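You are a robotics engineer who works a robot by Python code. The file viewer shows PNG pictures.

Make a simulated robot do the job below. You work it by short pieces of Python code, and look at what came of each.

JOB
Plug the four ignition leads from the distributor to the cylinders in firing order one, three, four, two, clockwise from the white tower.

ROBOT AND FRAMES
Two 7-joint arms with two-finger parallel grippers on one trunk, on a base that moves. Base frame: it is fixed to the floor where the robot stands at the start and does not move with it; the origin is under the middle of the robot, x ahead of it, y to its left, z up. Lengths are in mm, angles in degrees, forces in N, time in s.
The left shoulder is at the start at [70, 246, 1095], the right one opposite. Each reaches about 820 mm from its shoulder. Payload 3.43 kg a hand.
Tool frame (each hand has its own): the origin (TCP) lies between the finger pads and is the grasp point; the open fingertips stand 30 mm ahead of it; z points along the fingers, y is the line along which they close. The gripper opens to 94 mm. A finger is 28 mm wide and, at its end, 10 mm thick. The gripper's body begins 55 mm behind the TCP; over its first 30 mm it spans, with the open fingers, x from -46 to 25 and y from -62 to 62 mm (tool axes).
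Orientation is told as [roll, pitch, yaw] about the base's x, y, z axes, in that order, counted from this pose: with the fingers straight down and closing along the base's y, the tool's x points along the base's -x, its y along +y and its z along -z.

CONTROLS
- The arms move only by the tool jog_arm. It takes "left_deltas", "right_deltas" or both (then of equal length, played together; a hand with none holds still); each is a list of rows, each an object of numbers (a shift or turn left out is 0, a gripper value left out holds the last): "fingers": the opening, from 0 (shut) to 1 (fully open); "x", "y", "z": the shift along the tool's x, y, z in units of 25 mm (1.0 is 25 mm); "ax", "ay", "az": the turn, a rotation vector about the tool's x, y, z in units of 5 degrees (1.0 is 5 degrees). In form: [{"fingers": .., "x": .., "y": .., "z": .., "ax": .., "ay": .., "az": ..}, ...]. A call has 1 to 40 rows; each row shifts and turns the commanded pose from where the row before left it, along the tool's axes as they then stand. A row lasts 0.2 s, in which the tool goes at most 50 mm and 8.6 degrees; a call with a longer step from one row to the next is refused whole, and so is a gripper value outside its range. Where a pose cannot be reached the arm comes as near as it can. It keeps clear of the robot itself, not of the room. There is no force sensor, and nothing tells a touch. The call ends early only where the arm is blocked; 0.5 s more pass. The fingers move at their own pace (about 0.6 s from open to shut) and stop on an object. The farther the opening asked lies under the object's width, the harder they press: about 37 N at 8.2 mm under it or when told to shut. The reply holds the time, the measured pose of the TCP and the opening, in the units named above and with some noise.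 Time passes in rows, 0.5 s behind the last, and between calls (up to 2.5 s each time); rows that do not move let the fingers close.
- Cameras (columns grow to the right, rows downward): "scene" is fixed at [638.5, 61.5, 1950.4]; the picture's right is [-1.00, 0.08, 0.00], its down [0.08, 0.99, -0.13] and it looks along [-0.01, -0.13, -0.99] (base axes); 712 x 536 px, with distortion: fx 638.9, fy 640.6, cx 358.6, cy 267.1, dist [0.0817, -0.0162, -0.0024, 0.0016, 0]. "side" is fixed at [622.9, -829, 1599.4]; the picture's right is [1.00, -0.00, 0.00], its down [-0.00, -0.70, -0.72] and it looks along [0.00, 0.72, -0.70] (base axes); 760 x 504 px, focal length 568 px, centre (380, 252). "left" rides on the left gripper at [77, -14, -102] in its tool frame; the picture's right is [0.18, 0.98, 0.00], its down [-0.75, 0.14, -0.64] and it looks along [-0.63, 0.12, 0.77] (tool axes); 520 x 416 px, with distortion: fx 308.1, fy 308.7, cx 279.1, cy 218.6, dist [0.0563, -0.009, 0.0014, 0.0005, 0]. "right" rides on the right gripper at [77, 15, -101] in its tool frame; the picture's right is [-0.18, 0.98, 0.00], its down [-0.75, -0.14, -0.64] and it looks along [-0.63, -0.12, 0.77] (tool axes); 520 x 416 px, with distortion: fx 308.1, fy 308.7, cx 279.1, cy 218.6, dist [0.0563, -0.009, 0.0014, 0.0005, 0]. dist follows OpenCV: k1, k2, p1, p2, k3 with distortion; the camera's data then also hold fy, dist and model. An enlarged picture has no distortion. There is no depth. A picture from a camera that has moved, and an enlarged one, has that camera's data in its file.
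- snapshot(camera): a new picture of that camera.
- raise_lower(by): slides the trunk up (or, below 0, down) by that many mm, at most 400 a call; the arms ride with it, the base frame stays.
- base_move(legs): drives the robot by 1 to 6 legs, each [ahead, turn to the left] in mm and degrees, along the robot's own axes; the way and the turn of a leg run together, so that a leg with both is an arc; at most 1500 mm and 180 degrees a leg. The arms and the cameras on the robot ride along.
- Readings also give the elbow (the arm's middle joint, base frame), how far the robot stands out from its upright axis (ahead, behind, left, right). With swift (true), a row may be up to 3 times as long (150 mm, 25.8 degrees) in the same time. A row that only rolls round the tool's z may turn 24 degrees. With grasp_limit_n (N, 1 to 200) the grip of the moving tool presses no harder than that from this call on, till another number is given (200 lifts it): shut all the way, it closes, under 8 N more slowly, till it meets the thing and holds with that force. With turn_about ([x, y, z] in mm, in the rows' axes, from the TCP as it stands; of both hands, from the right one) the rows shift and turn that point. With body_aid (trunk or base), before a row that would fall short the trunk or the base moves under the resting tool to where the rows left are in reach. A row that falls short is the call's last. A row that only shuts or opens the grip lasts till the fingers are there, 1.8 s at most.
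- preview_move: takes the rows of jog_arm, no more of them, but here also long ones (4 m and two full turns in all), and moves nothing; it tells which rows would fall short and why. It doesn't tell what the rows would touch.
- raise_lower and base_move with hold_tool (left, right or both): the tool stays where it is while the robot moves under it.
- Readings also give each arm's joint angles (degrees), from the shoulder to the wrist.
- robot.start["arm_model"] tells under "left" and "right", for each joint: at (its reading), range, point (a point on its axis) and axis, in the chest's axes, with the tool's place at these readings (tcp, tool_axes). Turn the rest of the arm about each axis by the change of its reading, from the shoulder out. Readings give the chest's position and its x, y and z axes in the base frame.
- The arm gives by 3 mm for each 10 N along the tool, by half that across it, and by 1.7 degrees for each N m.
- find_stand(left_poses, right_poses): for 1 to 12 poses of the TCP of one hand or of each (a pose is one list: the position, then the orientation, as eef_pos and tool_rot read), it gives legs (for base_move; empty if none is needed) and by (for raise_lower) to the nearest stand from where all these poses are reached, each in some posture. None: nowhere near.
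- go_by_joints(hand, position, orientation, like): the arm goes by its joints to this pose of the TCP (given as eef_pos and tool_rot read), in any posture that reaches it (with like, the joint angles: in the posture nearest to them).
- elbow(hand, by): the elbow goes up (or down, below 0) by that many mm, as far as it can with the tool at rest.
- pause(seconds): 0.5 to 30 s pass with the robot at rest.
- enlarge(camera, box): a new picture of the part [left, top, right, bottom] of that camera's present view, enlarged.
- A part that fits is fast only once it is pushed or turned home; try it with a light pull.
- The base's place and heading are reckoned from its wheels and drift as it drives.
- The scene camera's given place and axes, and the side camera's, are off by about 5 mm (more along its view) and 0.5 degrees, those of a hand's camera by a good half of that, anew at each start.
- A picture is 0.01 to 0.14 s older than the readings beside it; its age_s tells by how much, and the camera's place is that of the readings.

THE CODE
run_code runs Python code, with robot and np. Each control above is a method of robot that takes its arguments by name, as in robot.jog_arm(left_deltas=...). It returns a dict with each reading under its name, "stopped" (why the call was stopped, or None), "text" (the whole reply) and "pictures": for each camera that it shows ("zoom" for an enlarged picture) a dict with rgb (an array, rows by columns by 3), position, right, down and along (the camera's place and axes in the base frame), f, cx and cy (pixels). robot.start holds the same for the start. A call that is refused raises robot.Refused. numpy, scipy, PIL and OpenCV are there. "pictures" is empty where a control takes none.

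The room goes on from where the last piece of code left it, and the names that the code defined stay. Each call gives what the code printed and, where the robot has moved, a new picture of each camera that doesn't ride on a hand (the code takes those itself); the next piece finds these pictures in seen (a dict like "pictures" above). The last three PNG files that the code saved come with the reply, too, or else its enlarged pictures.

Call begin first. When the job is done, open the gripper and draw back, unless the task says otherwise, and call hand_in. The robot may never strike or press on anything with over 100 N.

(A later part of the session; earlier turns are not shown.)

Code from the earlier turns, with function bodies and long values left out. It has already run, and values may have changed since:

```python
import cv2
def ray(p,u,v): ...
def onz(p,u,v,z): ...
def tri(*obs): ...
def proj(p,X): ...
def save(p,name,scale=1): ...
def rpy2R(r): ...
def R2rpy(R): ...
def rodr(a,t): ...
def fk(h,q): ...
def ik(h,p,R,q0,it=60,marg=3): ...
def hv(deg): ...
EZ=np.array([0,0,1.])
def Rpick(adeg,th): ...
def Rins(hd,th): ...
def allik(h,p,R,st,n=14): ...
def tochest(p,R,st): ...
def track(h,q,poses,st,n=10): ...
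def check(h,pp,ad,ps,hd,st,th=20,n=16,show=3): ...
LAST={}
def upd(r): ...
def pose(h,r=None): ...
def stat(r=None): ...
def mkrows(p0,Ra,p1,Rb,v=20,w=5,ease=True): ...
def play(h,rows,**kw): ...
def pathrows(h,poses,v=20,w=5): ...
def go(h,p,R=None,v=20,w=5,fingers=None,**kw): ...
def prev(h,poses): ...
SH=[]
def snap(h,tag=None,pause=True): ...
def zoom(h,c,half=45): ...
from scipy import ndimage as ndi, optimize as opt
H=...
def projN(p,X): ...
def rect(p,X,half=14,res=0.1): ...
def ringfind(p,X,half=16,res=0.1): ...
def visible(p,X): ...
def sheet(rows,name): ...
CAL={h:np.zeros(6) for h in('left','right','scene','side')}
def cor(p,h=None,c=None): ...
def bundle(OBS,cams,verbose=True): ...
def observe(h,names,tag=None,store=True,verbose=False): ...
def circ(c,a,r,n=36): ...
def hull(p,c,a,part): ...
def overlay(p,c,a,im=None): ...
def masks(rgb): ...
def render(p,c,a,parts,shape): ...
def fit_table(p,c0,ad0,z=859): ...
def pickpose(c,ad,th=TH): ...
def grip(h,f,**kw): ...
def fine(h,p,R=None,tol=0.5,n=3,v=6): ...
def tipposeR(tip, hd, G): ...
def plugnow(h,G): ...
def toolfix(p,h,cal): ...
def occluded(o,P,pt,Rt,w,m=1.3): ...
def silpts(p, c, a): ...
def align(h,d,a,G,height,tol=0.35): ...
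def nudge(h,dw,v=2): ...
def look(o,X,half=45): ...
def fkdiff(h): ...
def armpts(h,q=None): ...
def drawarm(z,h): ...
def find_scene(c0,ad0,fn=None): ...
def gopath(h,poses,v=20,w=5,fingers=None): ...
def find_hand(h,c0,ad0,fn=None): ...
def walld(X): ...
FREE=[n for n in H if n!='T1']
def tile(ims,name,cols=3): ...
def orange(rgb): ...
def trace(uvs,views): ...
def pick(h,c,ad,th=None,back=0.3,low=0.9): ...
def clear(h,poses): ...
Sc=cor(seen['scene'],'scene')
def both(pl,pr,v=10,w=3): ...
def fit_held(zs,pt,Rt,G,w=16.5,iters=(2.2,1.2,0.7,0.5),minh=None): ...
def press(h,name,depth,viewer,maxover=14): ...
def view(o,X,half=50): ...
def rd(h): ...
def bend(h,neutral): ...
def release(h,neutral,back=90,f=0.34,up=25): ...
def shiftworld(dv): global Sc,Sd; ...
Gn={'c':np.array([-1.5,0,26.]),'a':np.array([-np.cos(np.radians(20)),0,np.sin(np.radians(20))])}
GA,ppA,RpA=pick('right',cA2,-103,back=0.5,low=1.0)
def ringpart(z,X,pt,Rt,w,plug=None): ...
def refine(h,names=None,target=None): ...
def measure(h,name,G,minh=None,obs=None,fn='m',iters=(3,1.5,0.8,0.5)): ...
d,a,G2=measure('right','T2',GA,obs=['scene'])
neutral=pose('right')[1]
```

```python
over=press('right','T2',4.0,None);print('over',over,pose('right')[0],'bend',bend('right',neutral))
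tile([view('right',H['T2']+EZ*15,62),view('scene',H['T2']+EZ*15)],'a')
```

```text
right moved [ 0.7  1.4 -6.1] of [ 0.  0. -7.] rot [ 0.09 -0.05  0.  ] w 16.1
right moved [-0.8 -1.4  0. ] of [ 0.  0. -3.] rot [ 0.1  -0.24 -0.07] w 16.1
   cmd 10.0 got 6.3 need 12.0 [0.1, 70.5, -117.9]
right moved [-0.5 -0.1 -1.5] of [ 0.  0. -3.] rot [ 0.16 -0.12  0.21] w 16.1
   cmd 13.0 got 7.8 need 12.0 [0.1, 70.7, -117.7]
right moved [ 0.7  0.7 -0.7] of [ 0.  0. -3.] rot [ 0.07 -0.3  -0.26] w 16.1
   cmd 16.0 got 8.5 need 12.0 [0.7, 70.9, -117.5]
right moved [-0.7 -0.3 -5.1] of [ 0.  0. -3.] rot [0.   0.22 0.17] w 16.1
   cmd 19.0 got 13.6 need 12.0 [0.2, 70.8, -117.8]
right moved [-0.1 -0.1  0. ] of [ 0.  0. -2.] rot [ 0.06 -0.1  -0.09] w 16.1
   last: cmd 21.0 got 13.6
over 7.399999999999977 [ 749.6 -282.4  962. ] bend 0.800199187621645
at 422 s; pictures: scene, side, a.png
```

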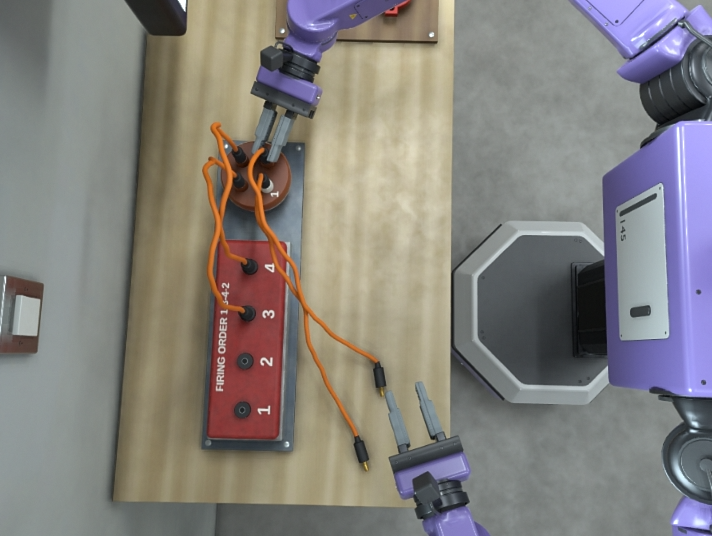

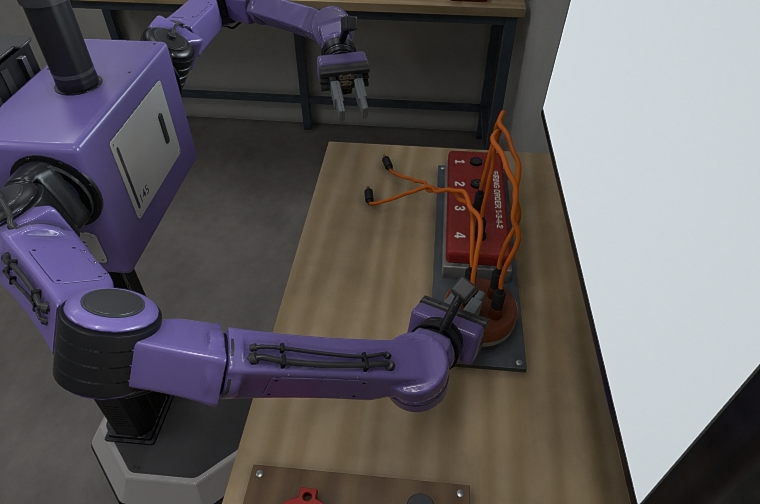

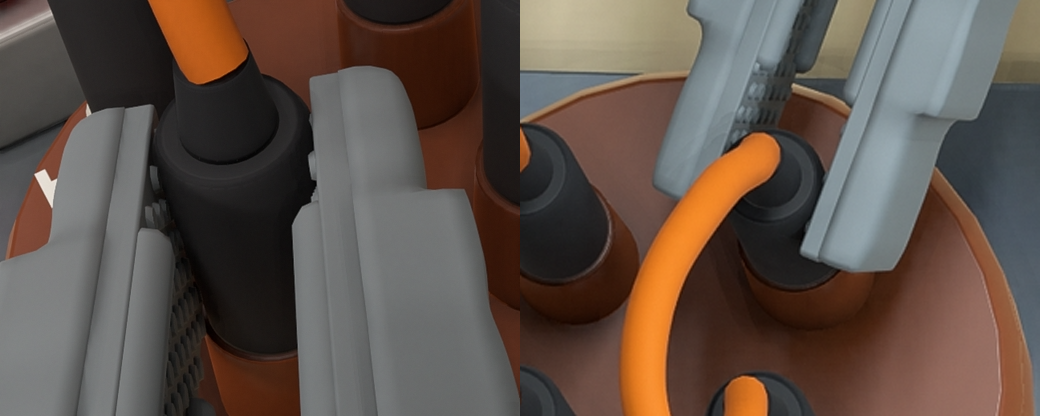

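```python
ok=release('right',neutral,back=80,f=0.29,up=10)
tile([view('right',H['T2']+EZ*15,70),view('scene',H['T2']+EZ*15)],'a');FREE.remove('T2');save(SH[-1],'r',1.5)
cB,adB=find_scene(onz(Sc,361,450,859),103,'b');cA,adA=find_scene(onz(Sc,380,378,859),95)
```

```text
right moved [ 0.   0.  -0.1] of [ 0.  0. -2.] rot [ 0.18 -0.09 -0.1 ] w 16.1
  extra push moved -0.10000000000002274 bend 1.100458382565154
right moved [0.1 0.  0.1] of [0. 0. 4.] rot [-0.31  0.27  0.18] w 16.1
   bend 0.7 rise 0.1
right moved [0.2 0.1 0.1] of [0. 0. 4.] rot [-0.15  0.15 -0.01] w 16.1
   bend 0.5 rise 0.2
right moved [0.3 0.2 0.3] of [0. 0. 4.] rot [-0.33  0.44 -0.04] w 16.1
   bend 0.0 rise 0.5
right moved [0.1 0.  0. ] of [0.   0.   1.21] rot [-0.09  0.05  0.  ] w 16.1
   bend -0.1 rise 0.5
right moved [-0.1  0.   1.5] of [0.  0.  1.2] rot [-0.13  0.19  0.18] w 16.1
   bend -0.3 rise 2.0
rise under light pull 2.0
right moved [-0.1  0.   0. ] of [ 0.  0. -2.] rot [ 0.04 -0.14 -0.08] w 16.1
right width 27.3 [ 750.7 -282.   966.7]
right at [ 715.8 -348.6 1002.3] err [ 0.08  0.1  -1.37] rot err 0.1 w 27.3 q [116.  56.  47.  76.  24. -63. 101.]
plug [644.64 223.55 859.  ] 103.5 e 0.04
plug [604.42 106.34 859.  ] 94.5 e 0.08
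at 432 s; pictures: scene, side, a.png, r.png, b.png
```

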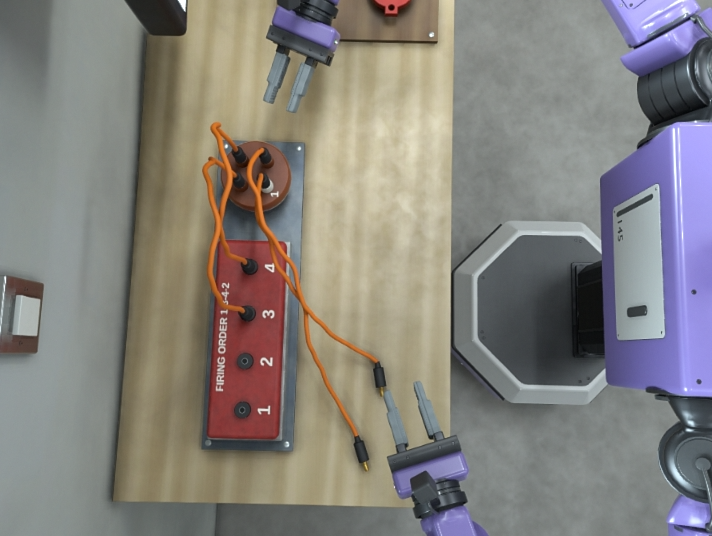

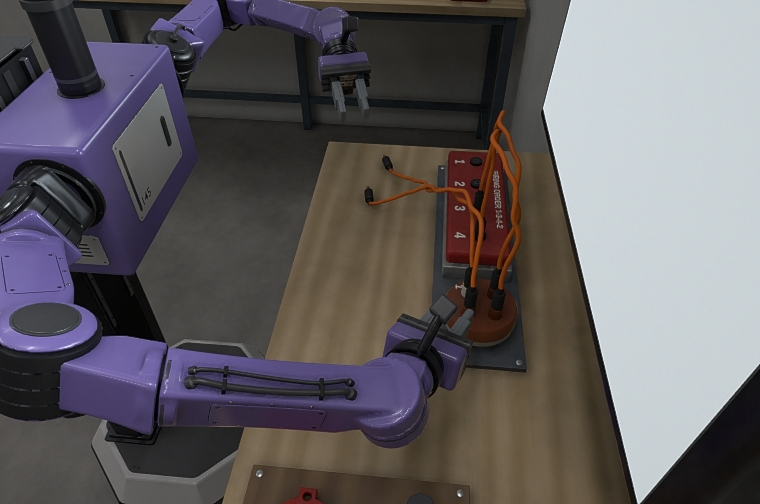

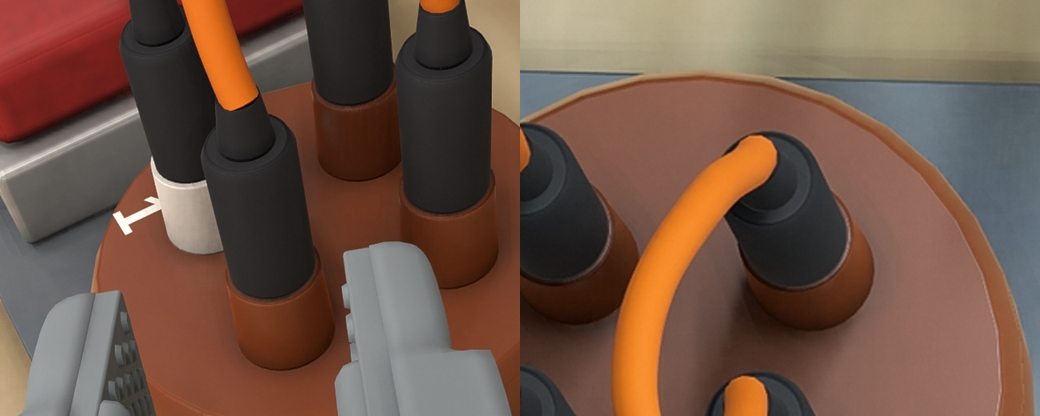

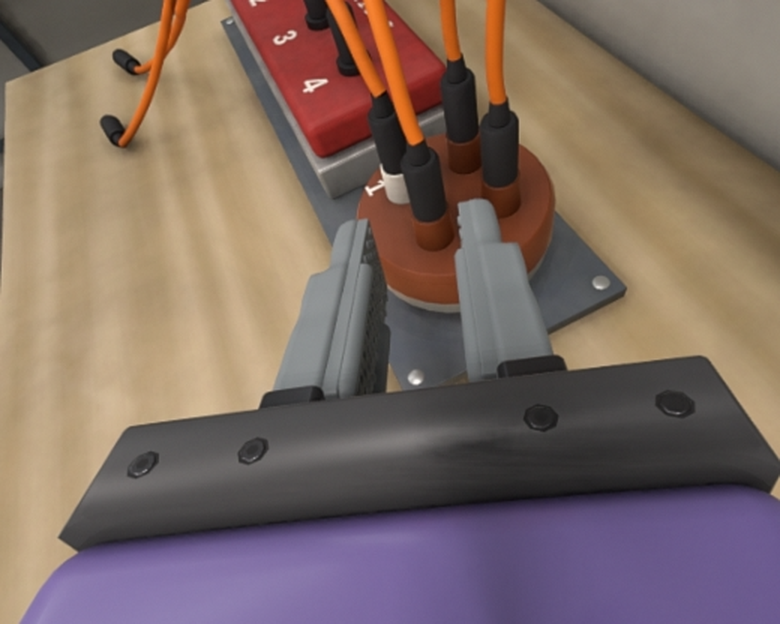

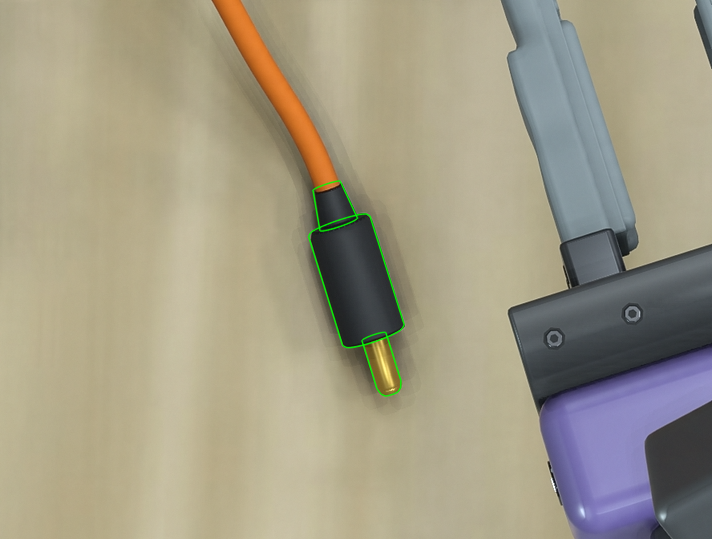

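```python
go('right',np.array([650,-380,1020.]),Rins(55,20))
ppL,RpL=pickpose(cA,adA)
path=[(np.array([585,170,1020.]),RpL),(ppL+np.array([-8,15,45]),RpL),(ppL+np.array([-2,3,22]),RpL)]
path2=[(ppL,RpL),(ppL+np.array([5,0,80]),RpL),tipposeR([680,110,985],-72,Gn),tipposeR(H['c2']+EZ*22,-72,Gn),tipposeR(H['c2']-EZ*25,-72,Gn)]
r=prev('left',path+path2)
if 'every row' in r['text']:
    gopath('left',path,v=12,w=4,fingers=0.42)
    cA2,adA2=find_hand('left',cA,adA,'a');save(SH[-1],'l',1.5)
```

```text
right at [ 648.8 -380.2 1018.8] err [-1.2 -0.2 -1.2] rot err 0.32 w 27.3 q [135.  74.  36.  95.   7. -53. 108.]
every row is in reach
left at [602.6  97.4 907.3] err [-0.62 -1.71  1.11] rot 0.33 w 39.3 q [ 95.  35.  83. 102.  40. 132. -62.] elb [ 475.  342. 1114.]
plug(hand) [605.22 106.42 859.  ] 94.3 e 0.1
at 442 s; pictures: scene, side, a.png, l.png
```

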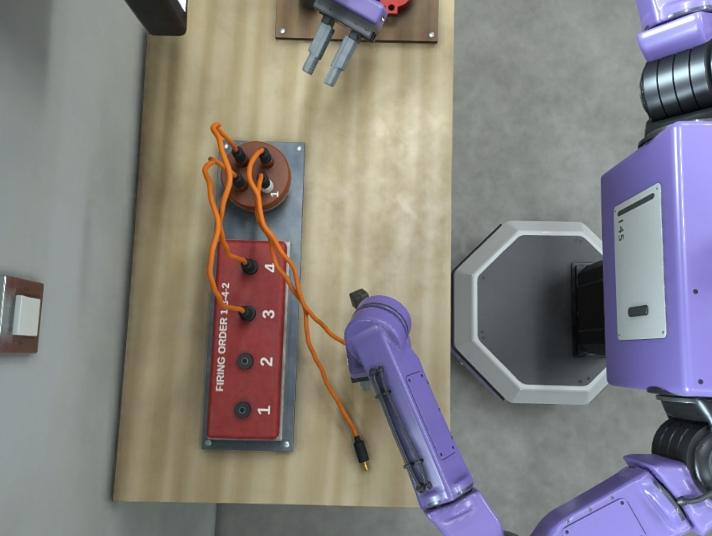

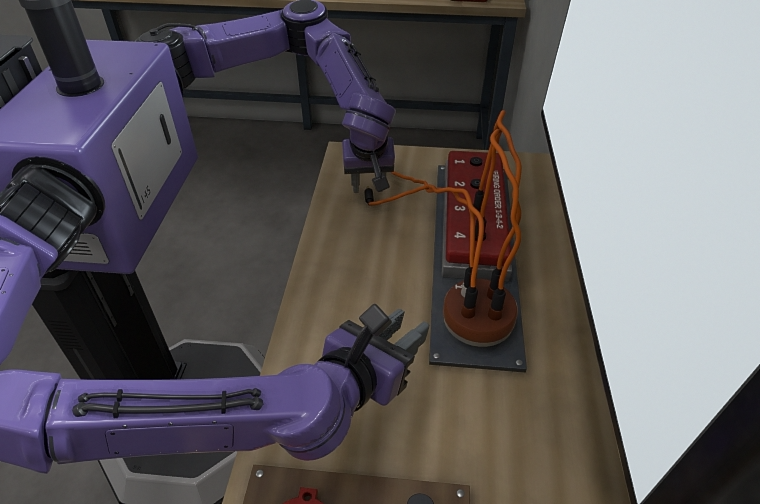

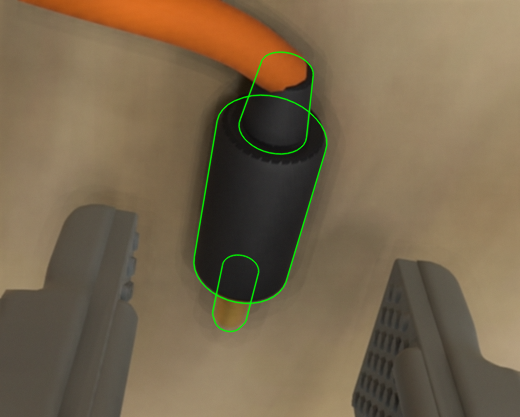

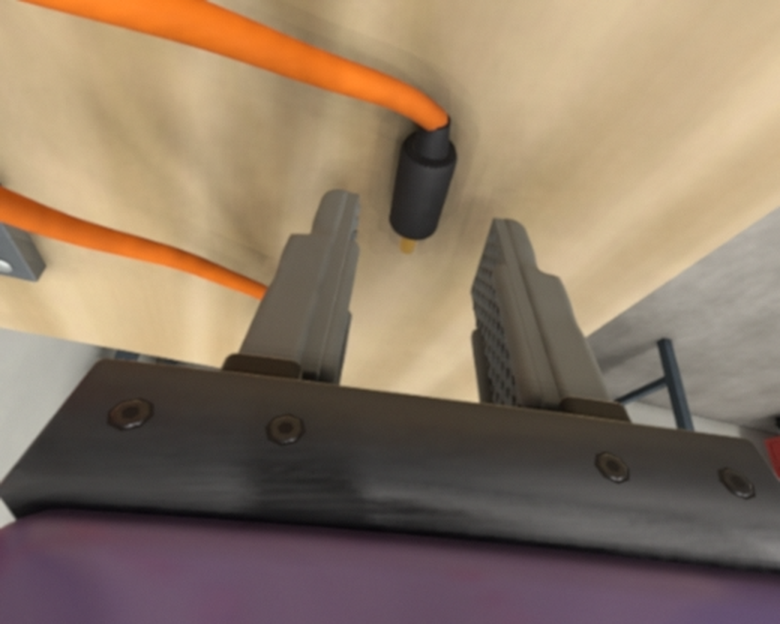

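```python
GL,ppL,RpL=pick('left',cA2,94.3,low=1.1,back=0.8)
path2=[(ppL+np.array([5,0,80]),RpL),tipposeR([670,100,985],-72,GL),tipposeR([780,85,975],-72,GL),tipposeR(H['c2']+EZ*22,-72,GL)]
r=prev('left',path2)
if 'every row' in r['text'] and LAST['left_grip_width']>13:
    gopath('left',path2,v=9,w=3.5)
    pt,Rt=tipposeR(H['c2']+EZ*9,-72,GL);nudge('left',pt-pose('left')[0],v=3)
    d,a,G1=measure('left','c2',GL,obs=['side','scene']);save(snap('right'),'r',1.5)
```

```text
left at [606.4  96.3 902.2] err [ 0.35  0.91 -0.89] rot err 0.41 w 39.3 q [ 94.  34.  82. 101.  40. 131. -62.]
left at [606.3  97.1 887.5] err [0.25 1.71 1.41] rot err 0.1 w 39.3 q [ 91.  35.  84. 100.  38. 130. -62.]
left moved [ 0.3 -2.  -4.7] of [-0.25 -1.71 -4.41] rot [0. 0. 0.] w 39.3
err [ 0.55 -0.29 -0.29]
left width 15.6 [606.2  94.6 882.8]
{'c': array([-3.  ,  0.  , 26.42]), 'a': array([-0.94,  0.  ,  0.34])}
every row is in reach
left at [809.2  83.6 990.6] err [-0.33 -0.79 -1.49] rot 0.23 w 15.6 q [ 69.  43. 118.  70. 113.  60. -80.] elb [ 442.  381. 1028.]
left moved [  0.7   0.8 -12.3] of [  0.33   0.79 -11.51] rot [-0.1  -0.03  0.2 ] w 15.6
  partial ring [-1.8 -1.   0. ] score 1981
 refine left ['c2'] [-1.66  0.04 -0.03 -0.   -0.11 -0.  ] res 0.09584007861702552
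 fit x [ 0.08  0.51 -1.25] [ 0.1  -0.24] n [15, 52, 6] med 0.09770199113473234
 tip-hole [1.84 1.16 8.95] tilt [ 0.03 -0.01] G {'c': array([-2.  ,  0.08, 25.51]), 'a': array([-0.94,  0.  ,  0.35])}
at 461 s; pictures: scene, side, m.png, r.png
```

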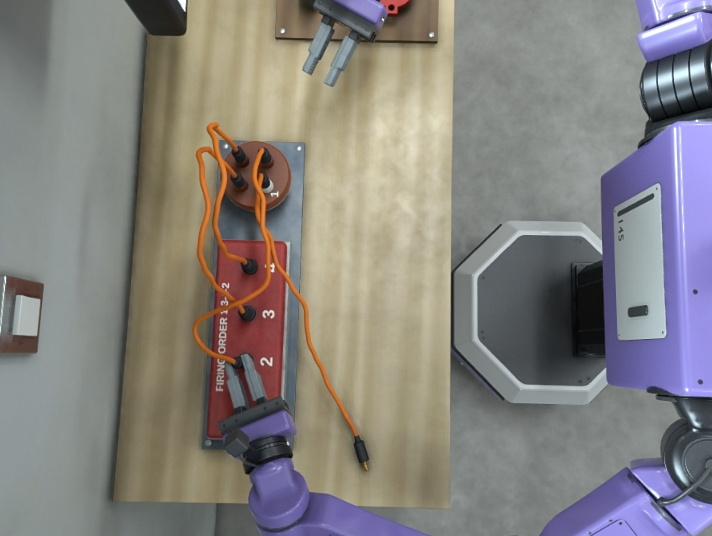

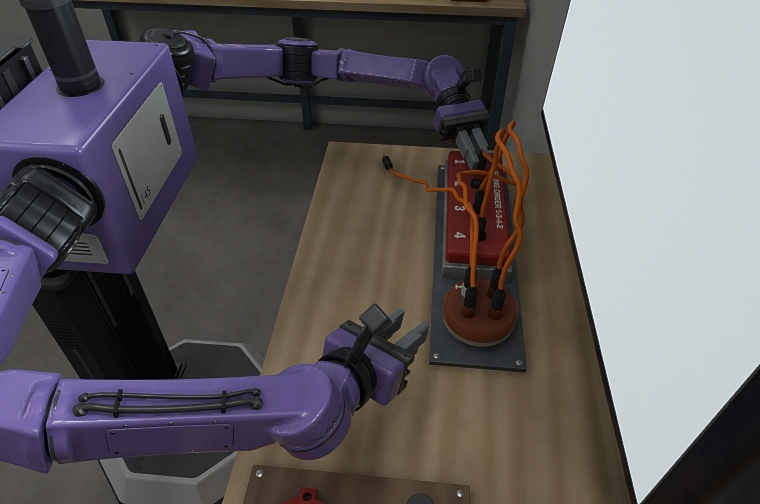

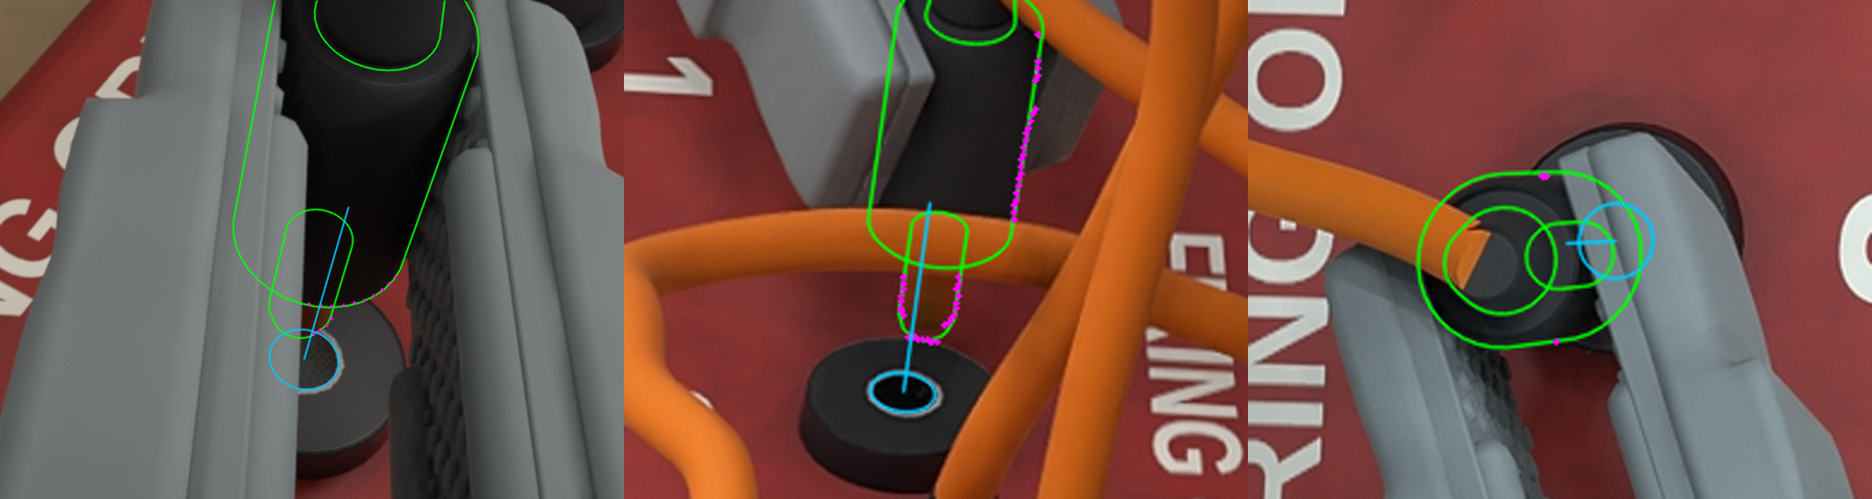

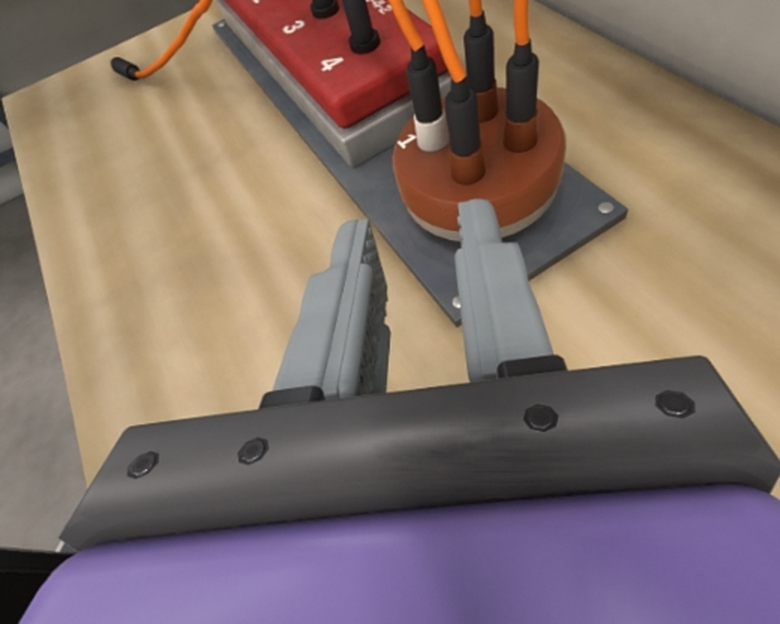

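```python
nudge('left',[-1.4,-0.9,-5])
d,a,G2=measure('left','c2',G1,obs=['side','scene'])
```

```text
left moved [-1.5  0.1 -3.9] of [-1.4 -0.9 -5. ] rot [ 0.02 -0.07  0.09] w 15.6
  partial ring [-1.  -0.7  0. ] score 1333
 refine left ['c2'] [-0.94  0.1  -0.02 -0.01 -0.07 -0.  ] res 0.06795252774079649
 fit x [-0.89  0.17 -0.58] [-0.18  0.4 ] n [15, 61, 11] med 0.04323592781399761
 tip-hole [0.2  1.6  5.66] tilt [0.05 0.31] G {'c': array([-1.52, -0.82, 25.15]), 'a': array([-0.94, -0.  ,  0.34])}
at 462 s; pictures: scene, side, m.png
```

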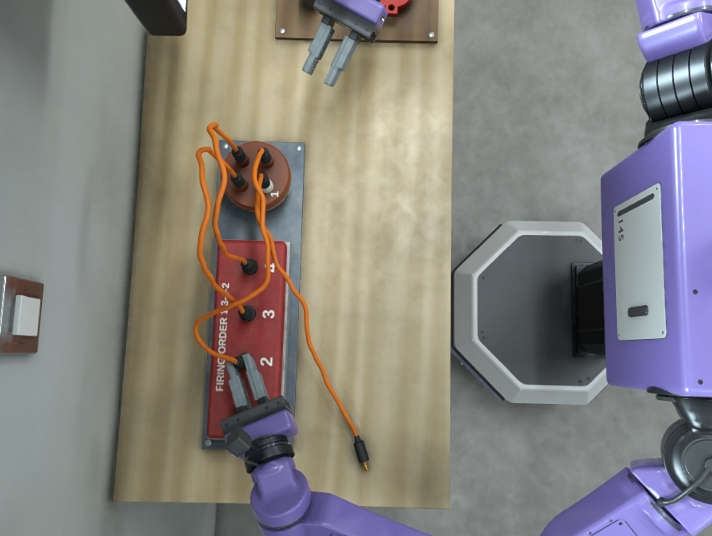

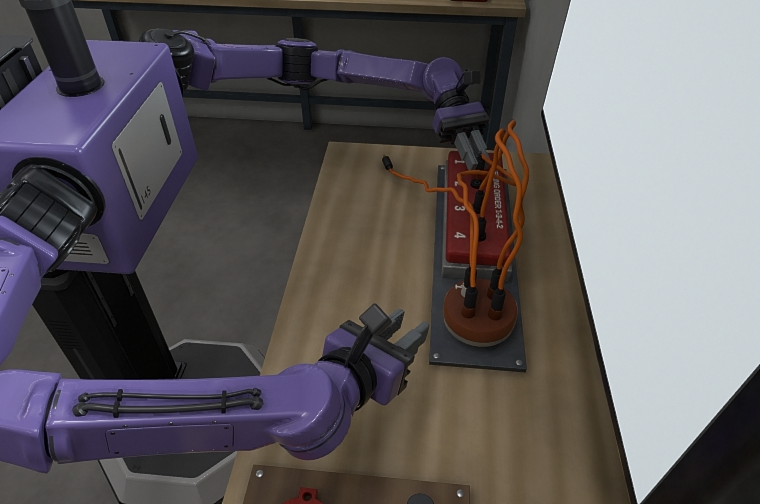

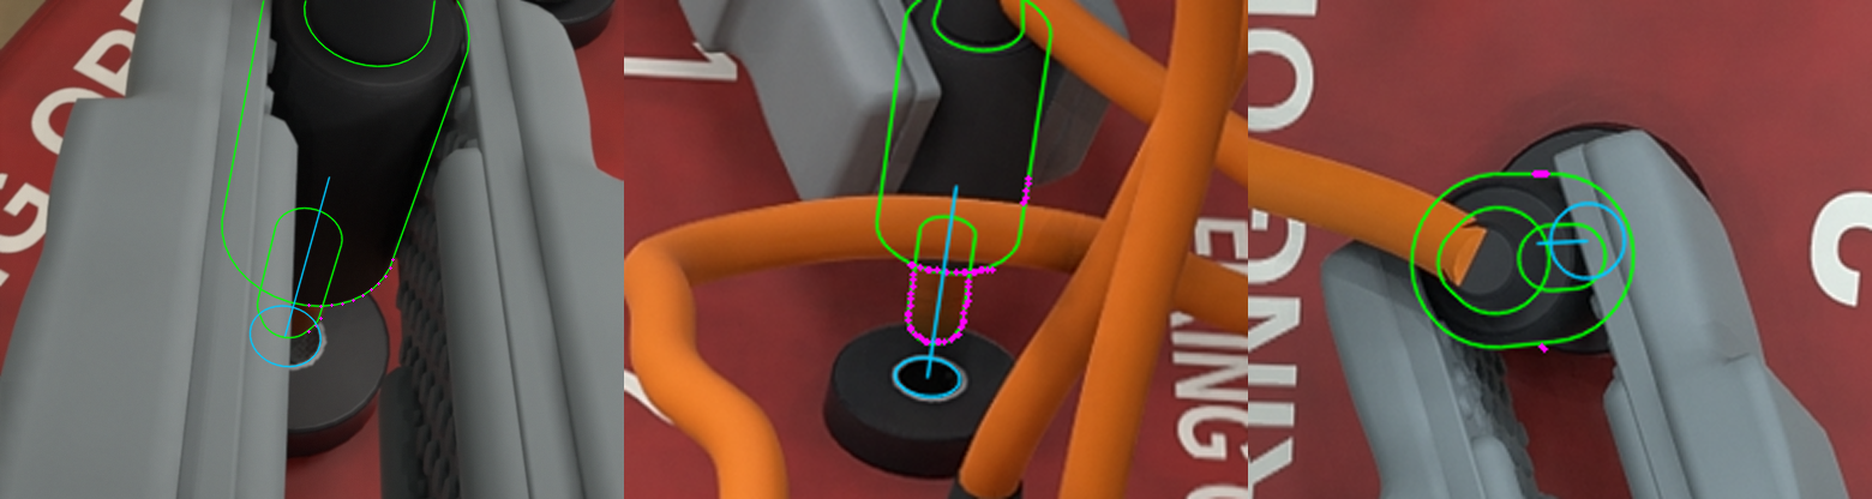

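```python
nudge('left',[-0.1,-1.3,-2.5])
d,a,G2=measure('left','c2',G1,obs=['side','scene'])
```

```text
left moved [-0.7 -0.8 -1.8] of [-0.1 -1.3 -2.5] rot [ 0.   0.  -0.1] w 15.6
  partial ring [-0.8 -1.2  0. ] score 1279
 refine left ['c2'] [-0.95  0.46 -0.01 -0.04 -0.07 -0.  ] res 0.06809977724548033
 fit x [-1.4  -1.12 -0.25] [-0.34  0.07] n [28, 77, 9] med 0.11316078209085775
 tip-hole [ 0.35 -0.04  3.19] tilt [0.32 0.09] G {'c': array([-1.38, -1.32, 26.48]), 'a': array([-0.94, -0.  ,  0.34])}
at 463 s; pictures: scene, side, m.png
```

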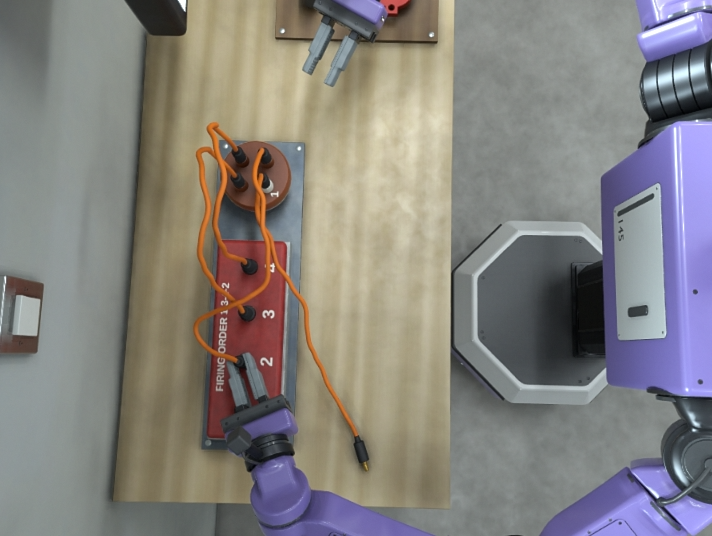

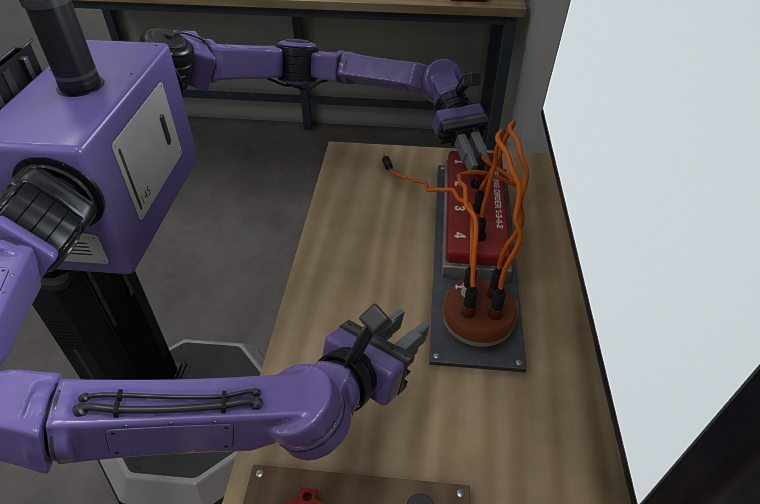

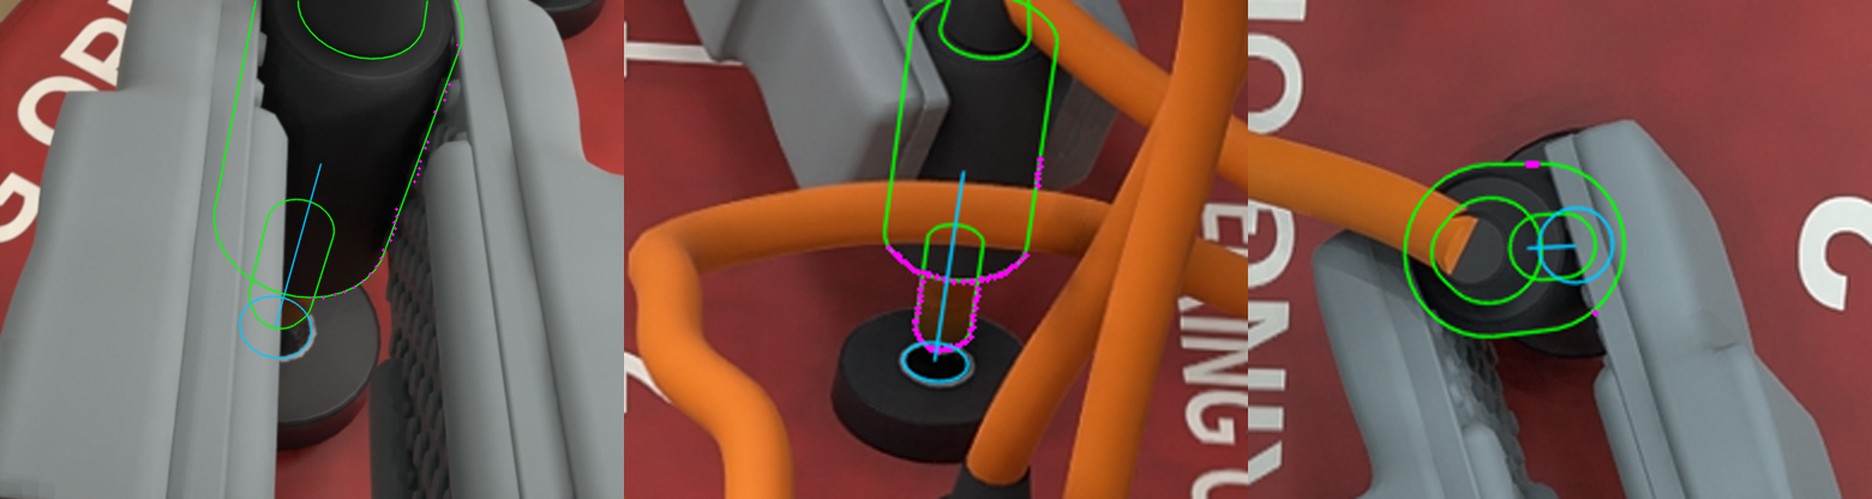

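```python
neutral=pose('left')[1]
nudge('left',[-0.2,0,-8]);rd('left');print('bend',bend('left',neutral))
tile([view('left',H['c2']+EZ*15,62),view('side',H['c2']+EZ*15)],'a')
```

```text
left moved [ 1.4  0.1 -6.4] of [-0.2  0.  -8. ] rot [-0.13  0.07 -0.28] w 15.6
     [808.8  83.7 965.8] [0.2, 70.0, 108.0] chest z 1095.8
bend 0.1000951144200671
at 466 s; pictures: scene, side, a.png
```

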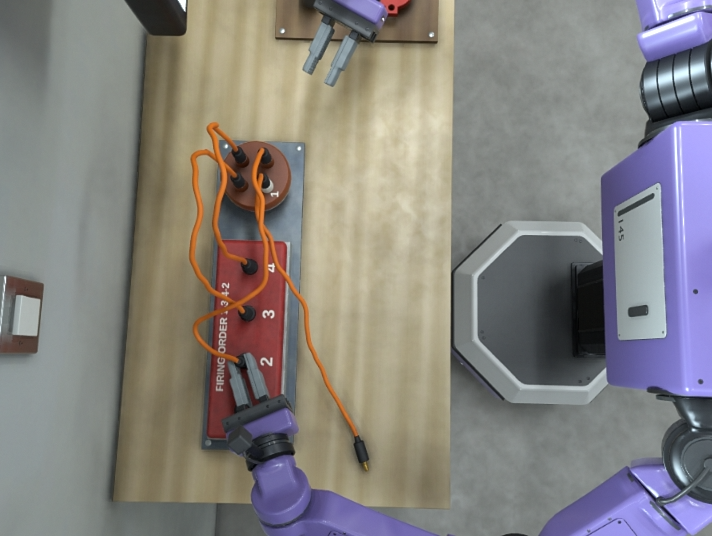

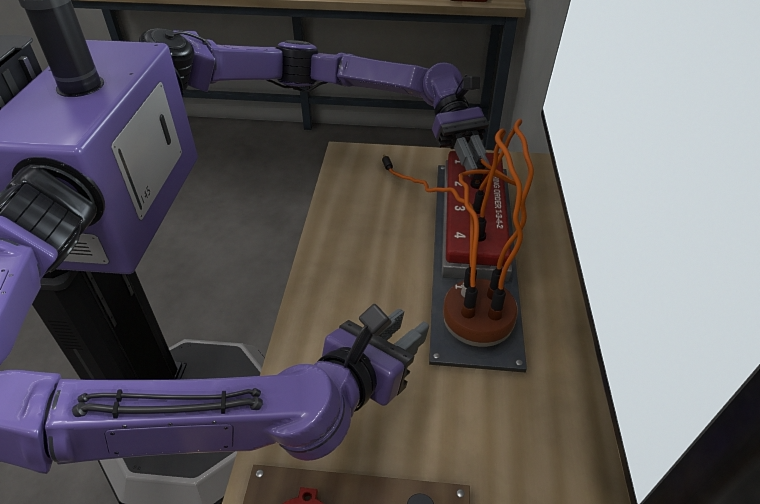

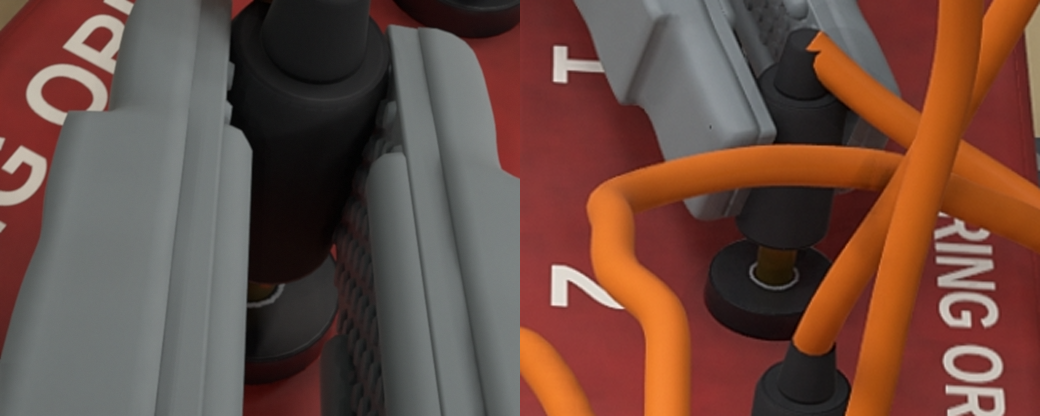

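```python
over=press('left','c2',3.6,None);print('over',over,pose('left')[0],'bend',bend('left',neutral))
tile([view('left',H['c2']+EZ*15,62),view('side',H['c2']+EZ*15)],'a')
```

```text
left moved [-1.1 -1.4 -6.1] of [ 0.   0.  -7.4] rot [-0.14 -0.22 -0.03] w 15.6
left moved [ 0.   0.5 -3.1] of [ 0.  0. -3.] rot [-0.07 -0.13 -0.02] w 15.6
   cmd 10.4 got 9.3 need 12.4 [-0.6, 70.3, 107.2]
left moved [1.6 0.4 0.4] of [ 0.  0. -3.] rot [-0.08 -0.09  0.19] w 15.6
   cmd 13.4 got 8.9 need 12.4 [-0.8, 70.5, 107.2]
left moved [-1.6  1.1 -1.1] of [ 0.  0. -3.] rot [-0.15 -0.19 -0.02] w 15.6
   cmd 16.4 got 10.1 need 12.4 [-1.2, 70.7, 106.8]
left moved [-0.4 -1.1 -4.4] of [ 0.  0. -3.] rot [ 0.11 -0.03  0.29] w 15.6
   cmd 19.4 got 14.5 need 12.4 [-1.4, 70.6, 106.9]
left moved [-0.1  0.1  0. ] of [ 0.  0. -2.] rot [-0.17 -0.12  0.19] w 15.6
   last: cmd 21.4 got 14.5
over 6.899999999999999 [807.2  83.4 951.3] bend 0.9077470613663641
at 474 s; pictures: scene, side, a.png
```

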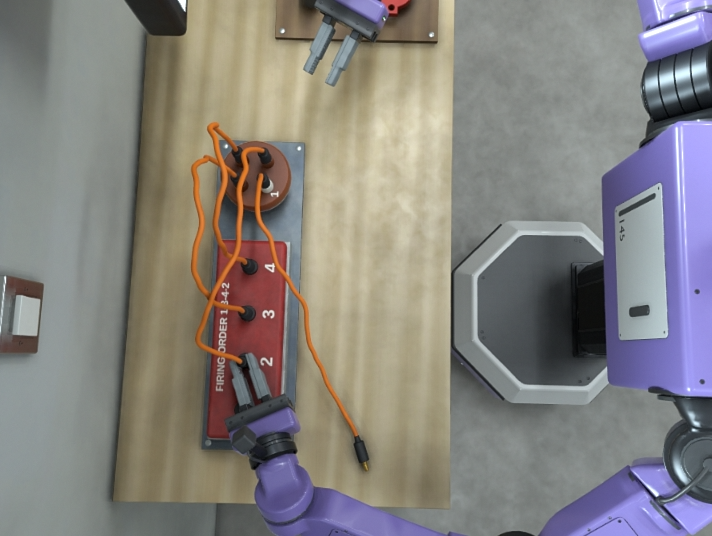

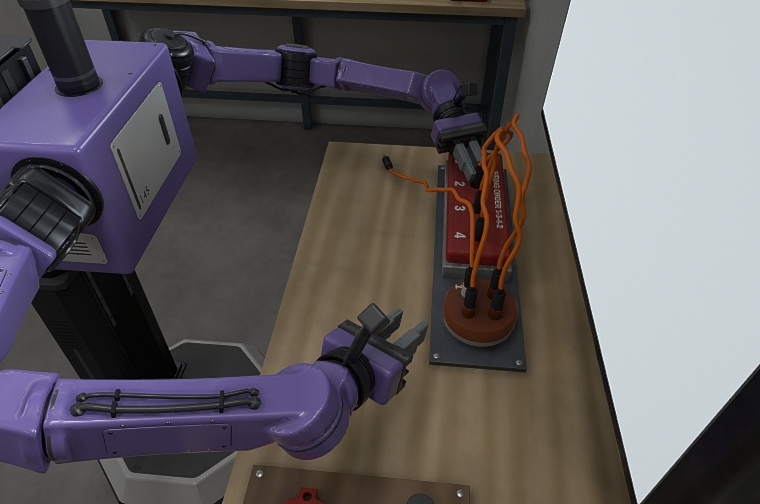

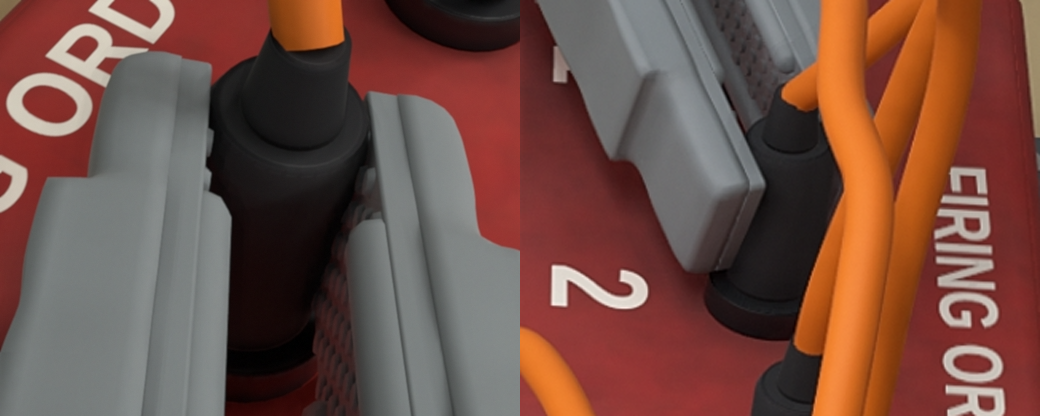

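```python
ok=release('left',neutral)
tile([view('left',H['c2']+EZ*15,55),view('side',H['c2']+EZ*15)],'a');save(SH[-1],'l',1.5)
if ok: FREE.remove('c2')
cB,adB=find_scene(cB,adB)
```

```text
left moved [-0.1  0.1 -0.1] of [ 0.  0. -2.] rot [-0.17 -0.12 -0.01] w 15.6
  extra push moved -0.09999999999990905 bend 1.1108141368514923
left moved [ 0.2 -0.1  0.1] of [0. 0. 4.] rot [ 0.22  0.31 -0.16] w 15.6
   bend 0.8 rise 0.1
left moved [ 0.2 -0.2  0.1] of [0. 0. 4.] rot [0.25 0.22 0.22] w 15.6
   bend 0.5 rise 0.2
left moved [ 0.  -0.3  0.2] of [0. 0. 4.] rot [ 0.47  0.18 -0.09] w 15.6
   bend 0.0 rise 0.4
left moved [ 0.1 -0.1  0.1] of [0.   0.   1.21] rot [0.17 0.13 0.01] w 15.6
   bend -0.2 rise 0.5
rise under light pull 0.5
left moved [0.1 0.1 0. ] of [ 0.  0. -2.] rot [-0.12  0.04 -0.09] w 15.6
left width 32.4 [808.2  81.7 953.1]
left at [ 782.4  163.4 1006.4] err [ 0.17  1.33 -2.78] rot err 0.1 w 32.4 q [ 67.  56. 121.  76. 116.  66. -84.]
plug [644.86 223.78 859.  ] 103.4 e 0.07
at 483 s; pictures: scene, side, a.png, l.png
```

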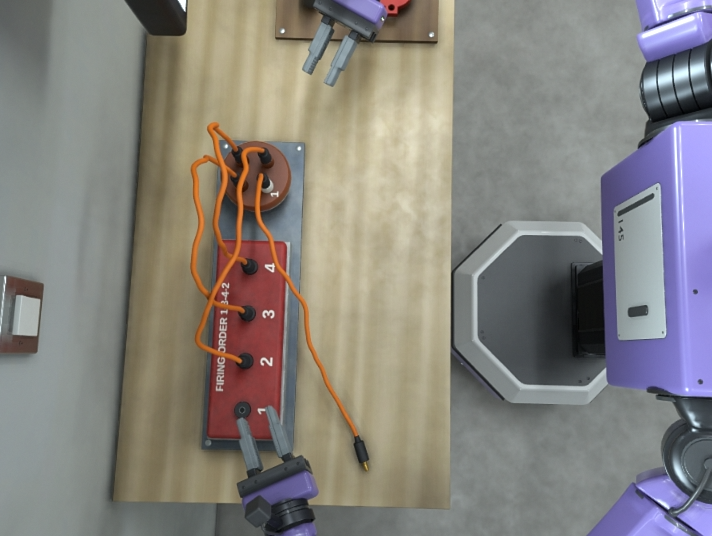

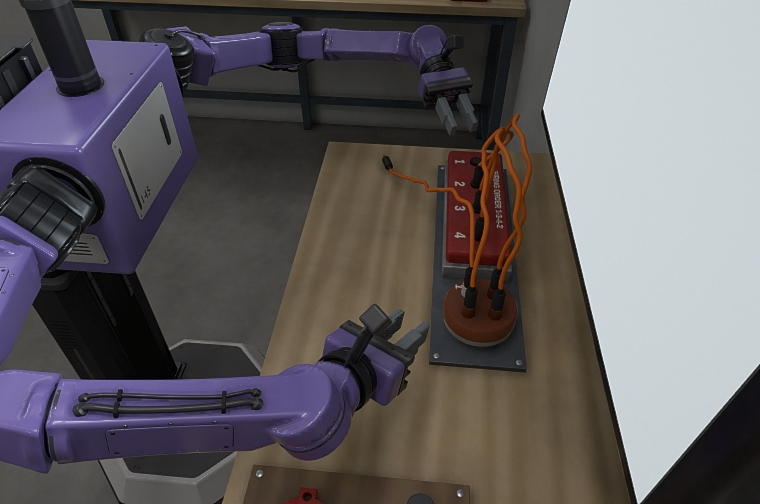

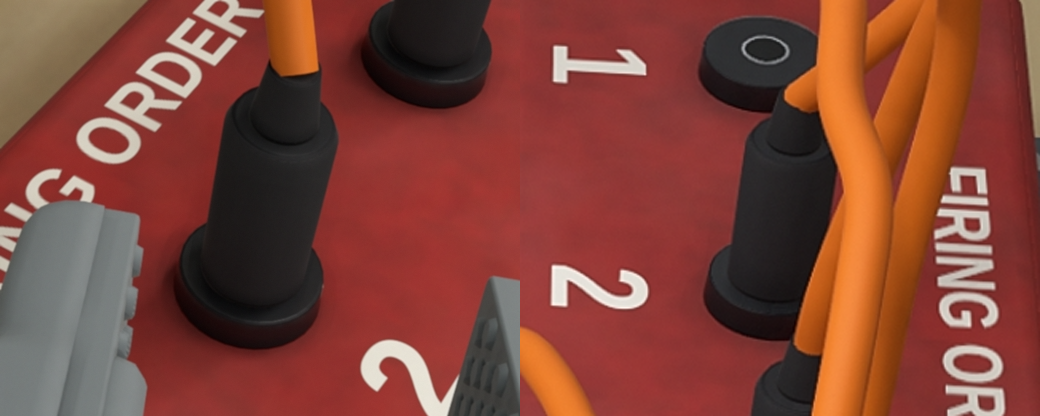

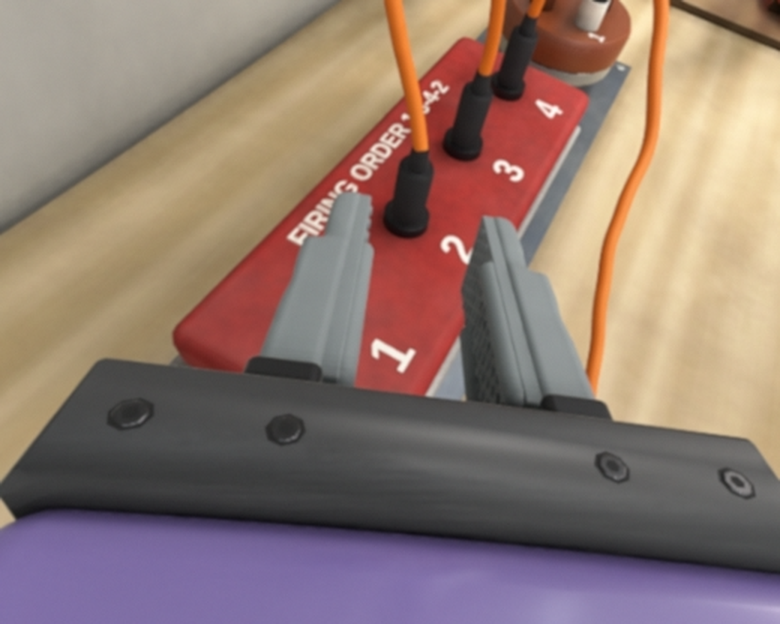

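```python
ppL,RpL=pickpose(cB,adB)
path=[(np.array([690,240,1015.]),Rins(-72,25)),(np.array([635,250,1000.]),RpL),(ppL+np.array([-5,12,45]),RpL),(ppL+np.array([-1,3,22]),RpL)]
path2=[(ppL,RpL),(ppL+np.array([15,-30,70]),RpL),tipposeR([700,155,975],-70,Gn),tipposeR(H['c1']+EZ*22,-70,Gn),tipposeR(H['c1']-EZ*25,-70,Gn)]
r=prev('left',path+path2)
if 'every row' in r['text']:
    gopath('left',path,v=12,w=4,fingers=0.42)
    cB2,adB2=find_hand('left',cB,adB,'a');save(SH[-1],'l',1.5)
```

```text
every row is in reach
left at [645.3 215.9 908.5] err [-0.94 -0.89  2.31] rot 0.83 w 39.3 q [ 92.  50.  86.  98.  34. 134. -74.] elb [ 437.  408. 1101.]
plug(hand) [644.39 223.13 859.  ] 103.4 e 0.08
at 494 s; pictures: scene, side, a.png, l.png
```

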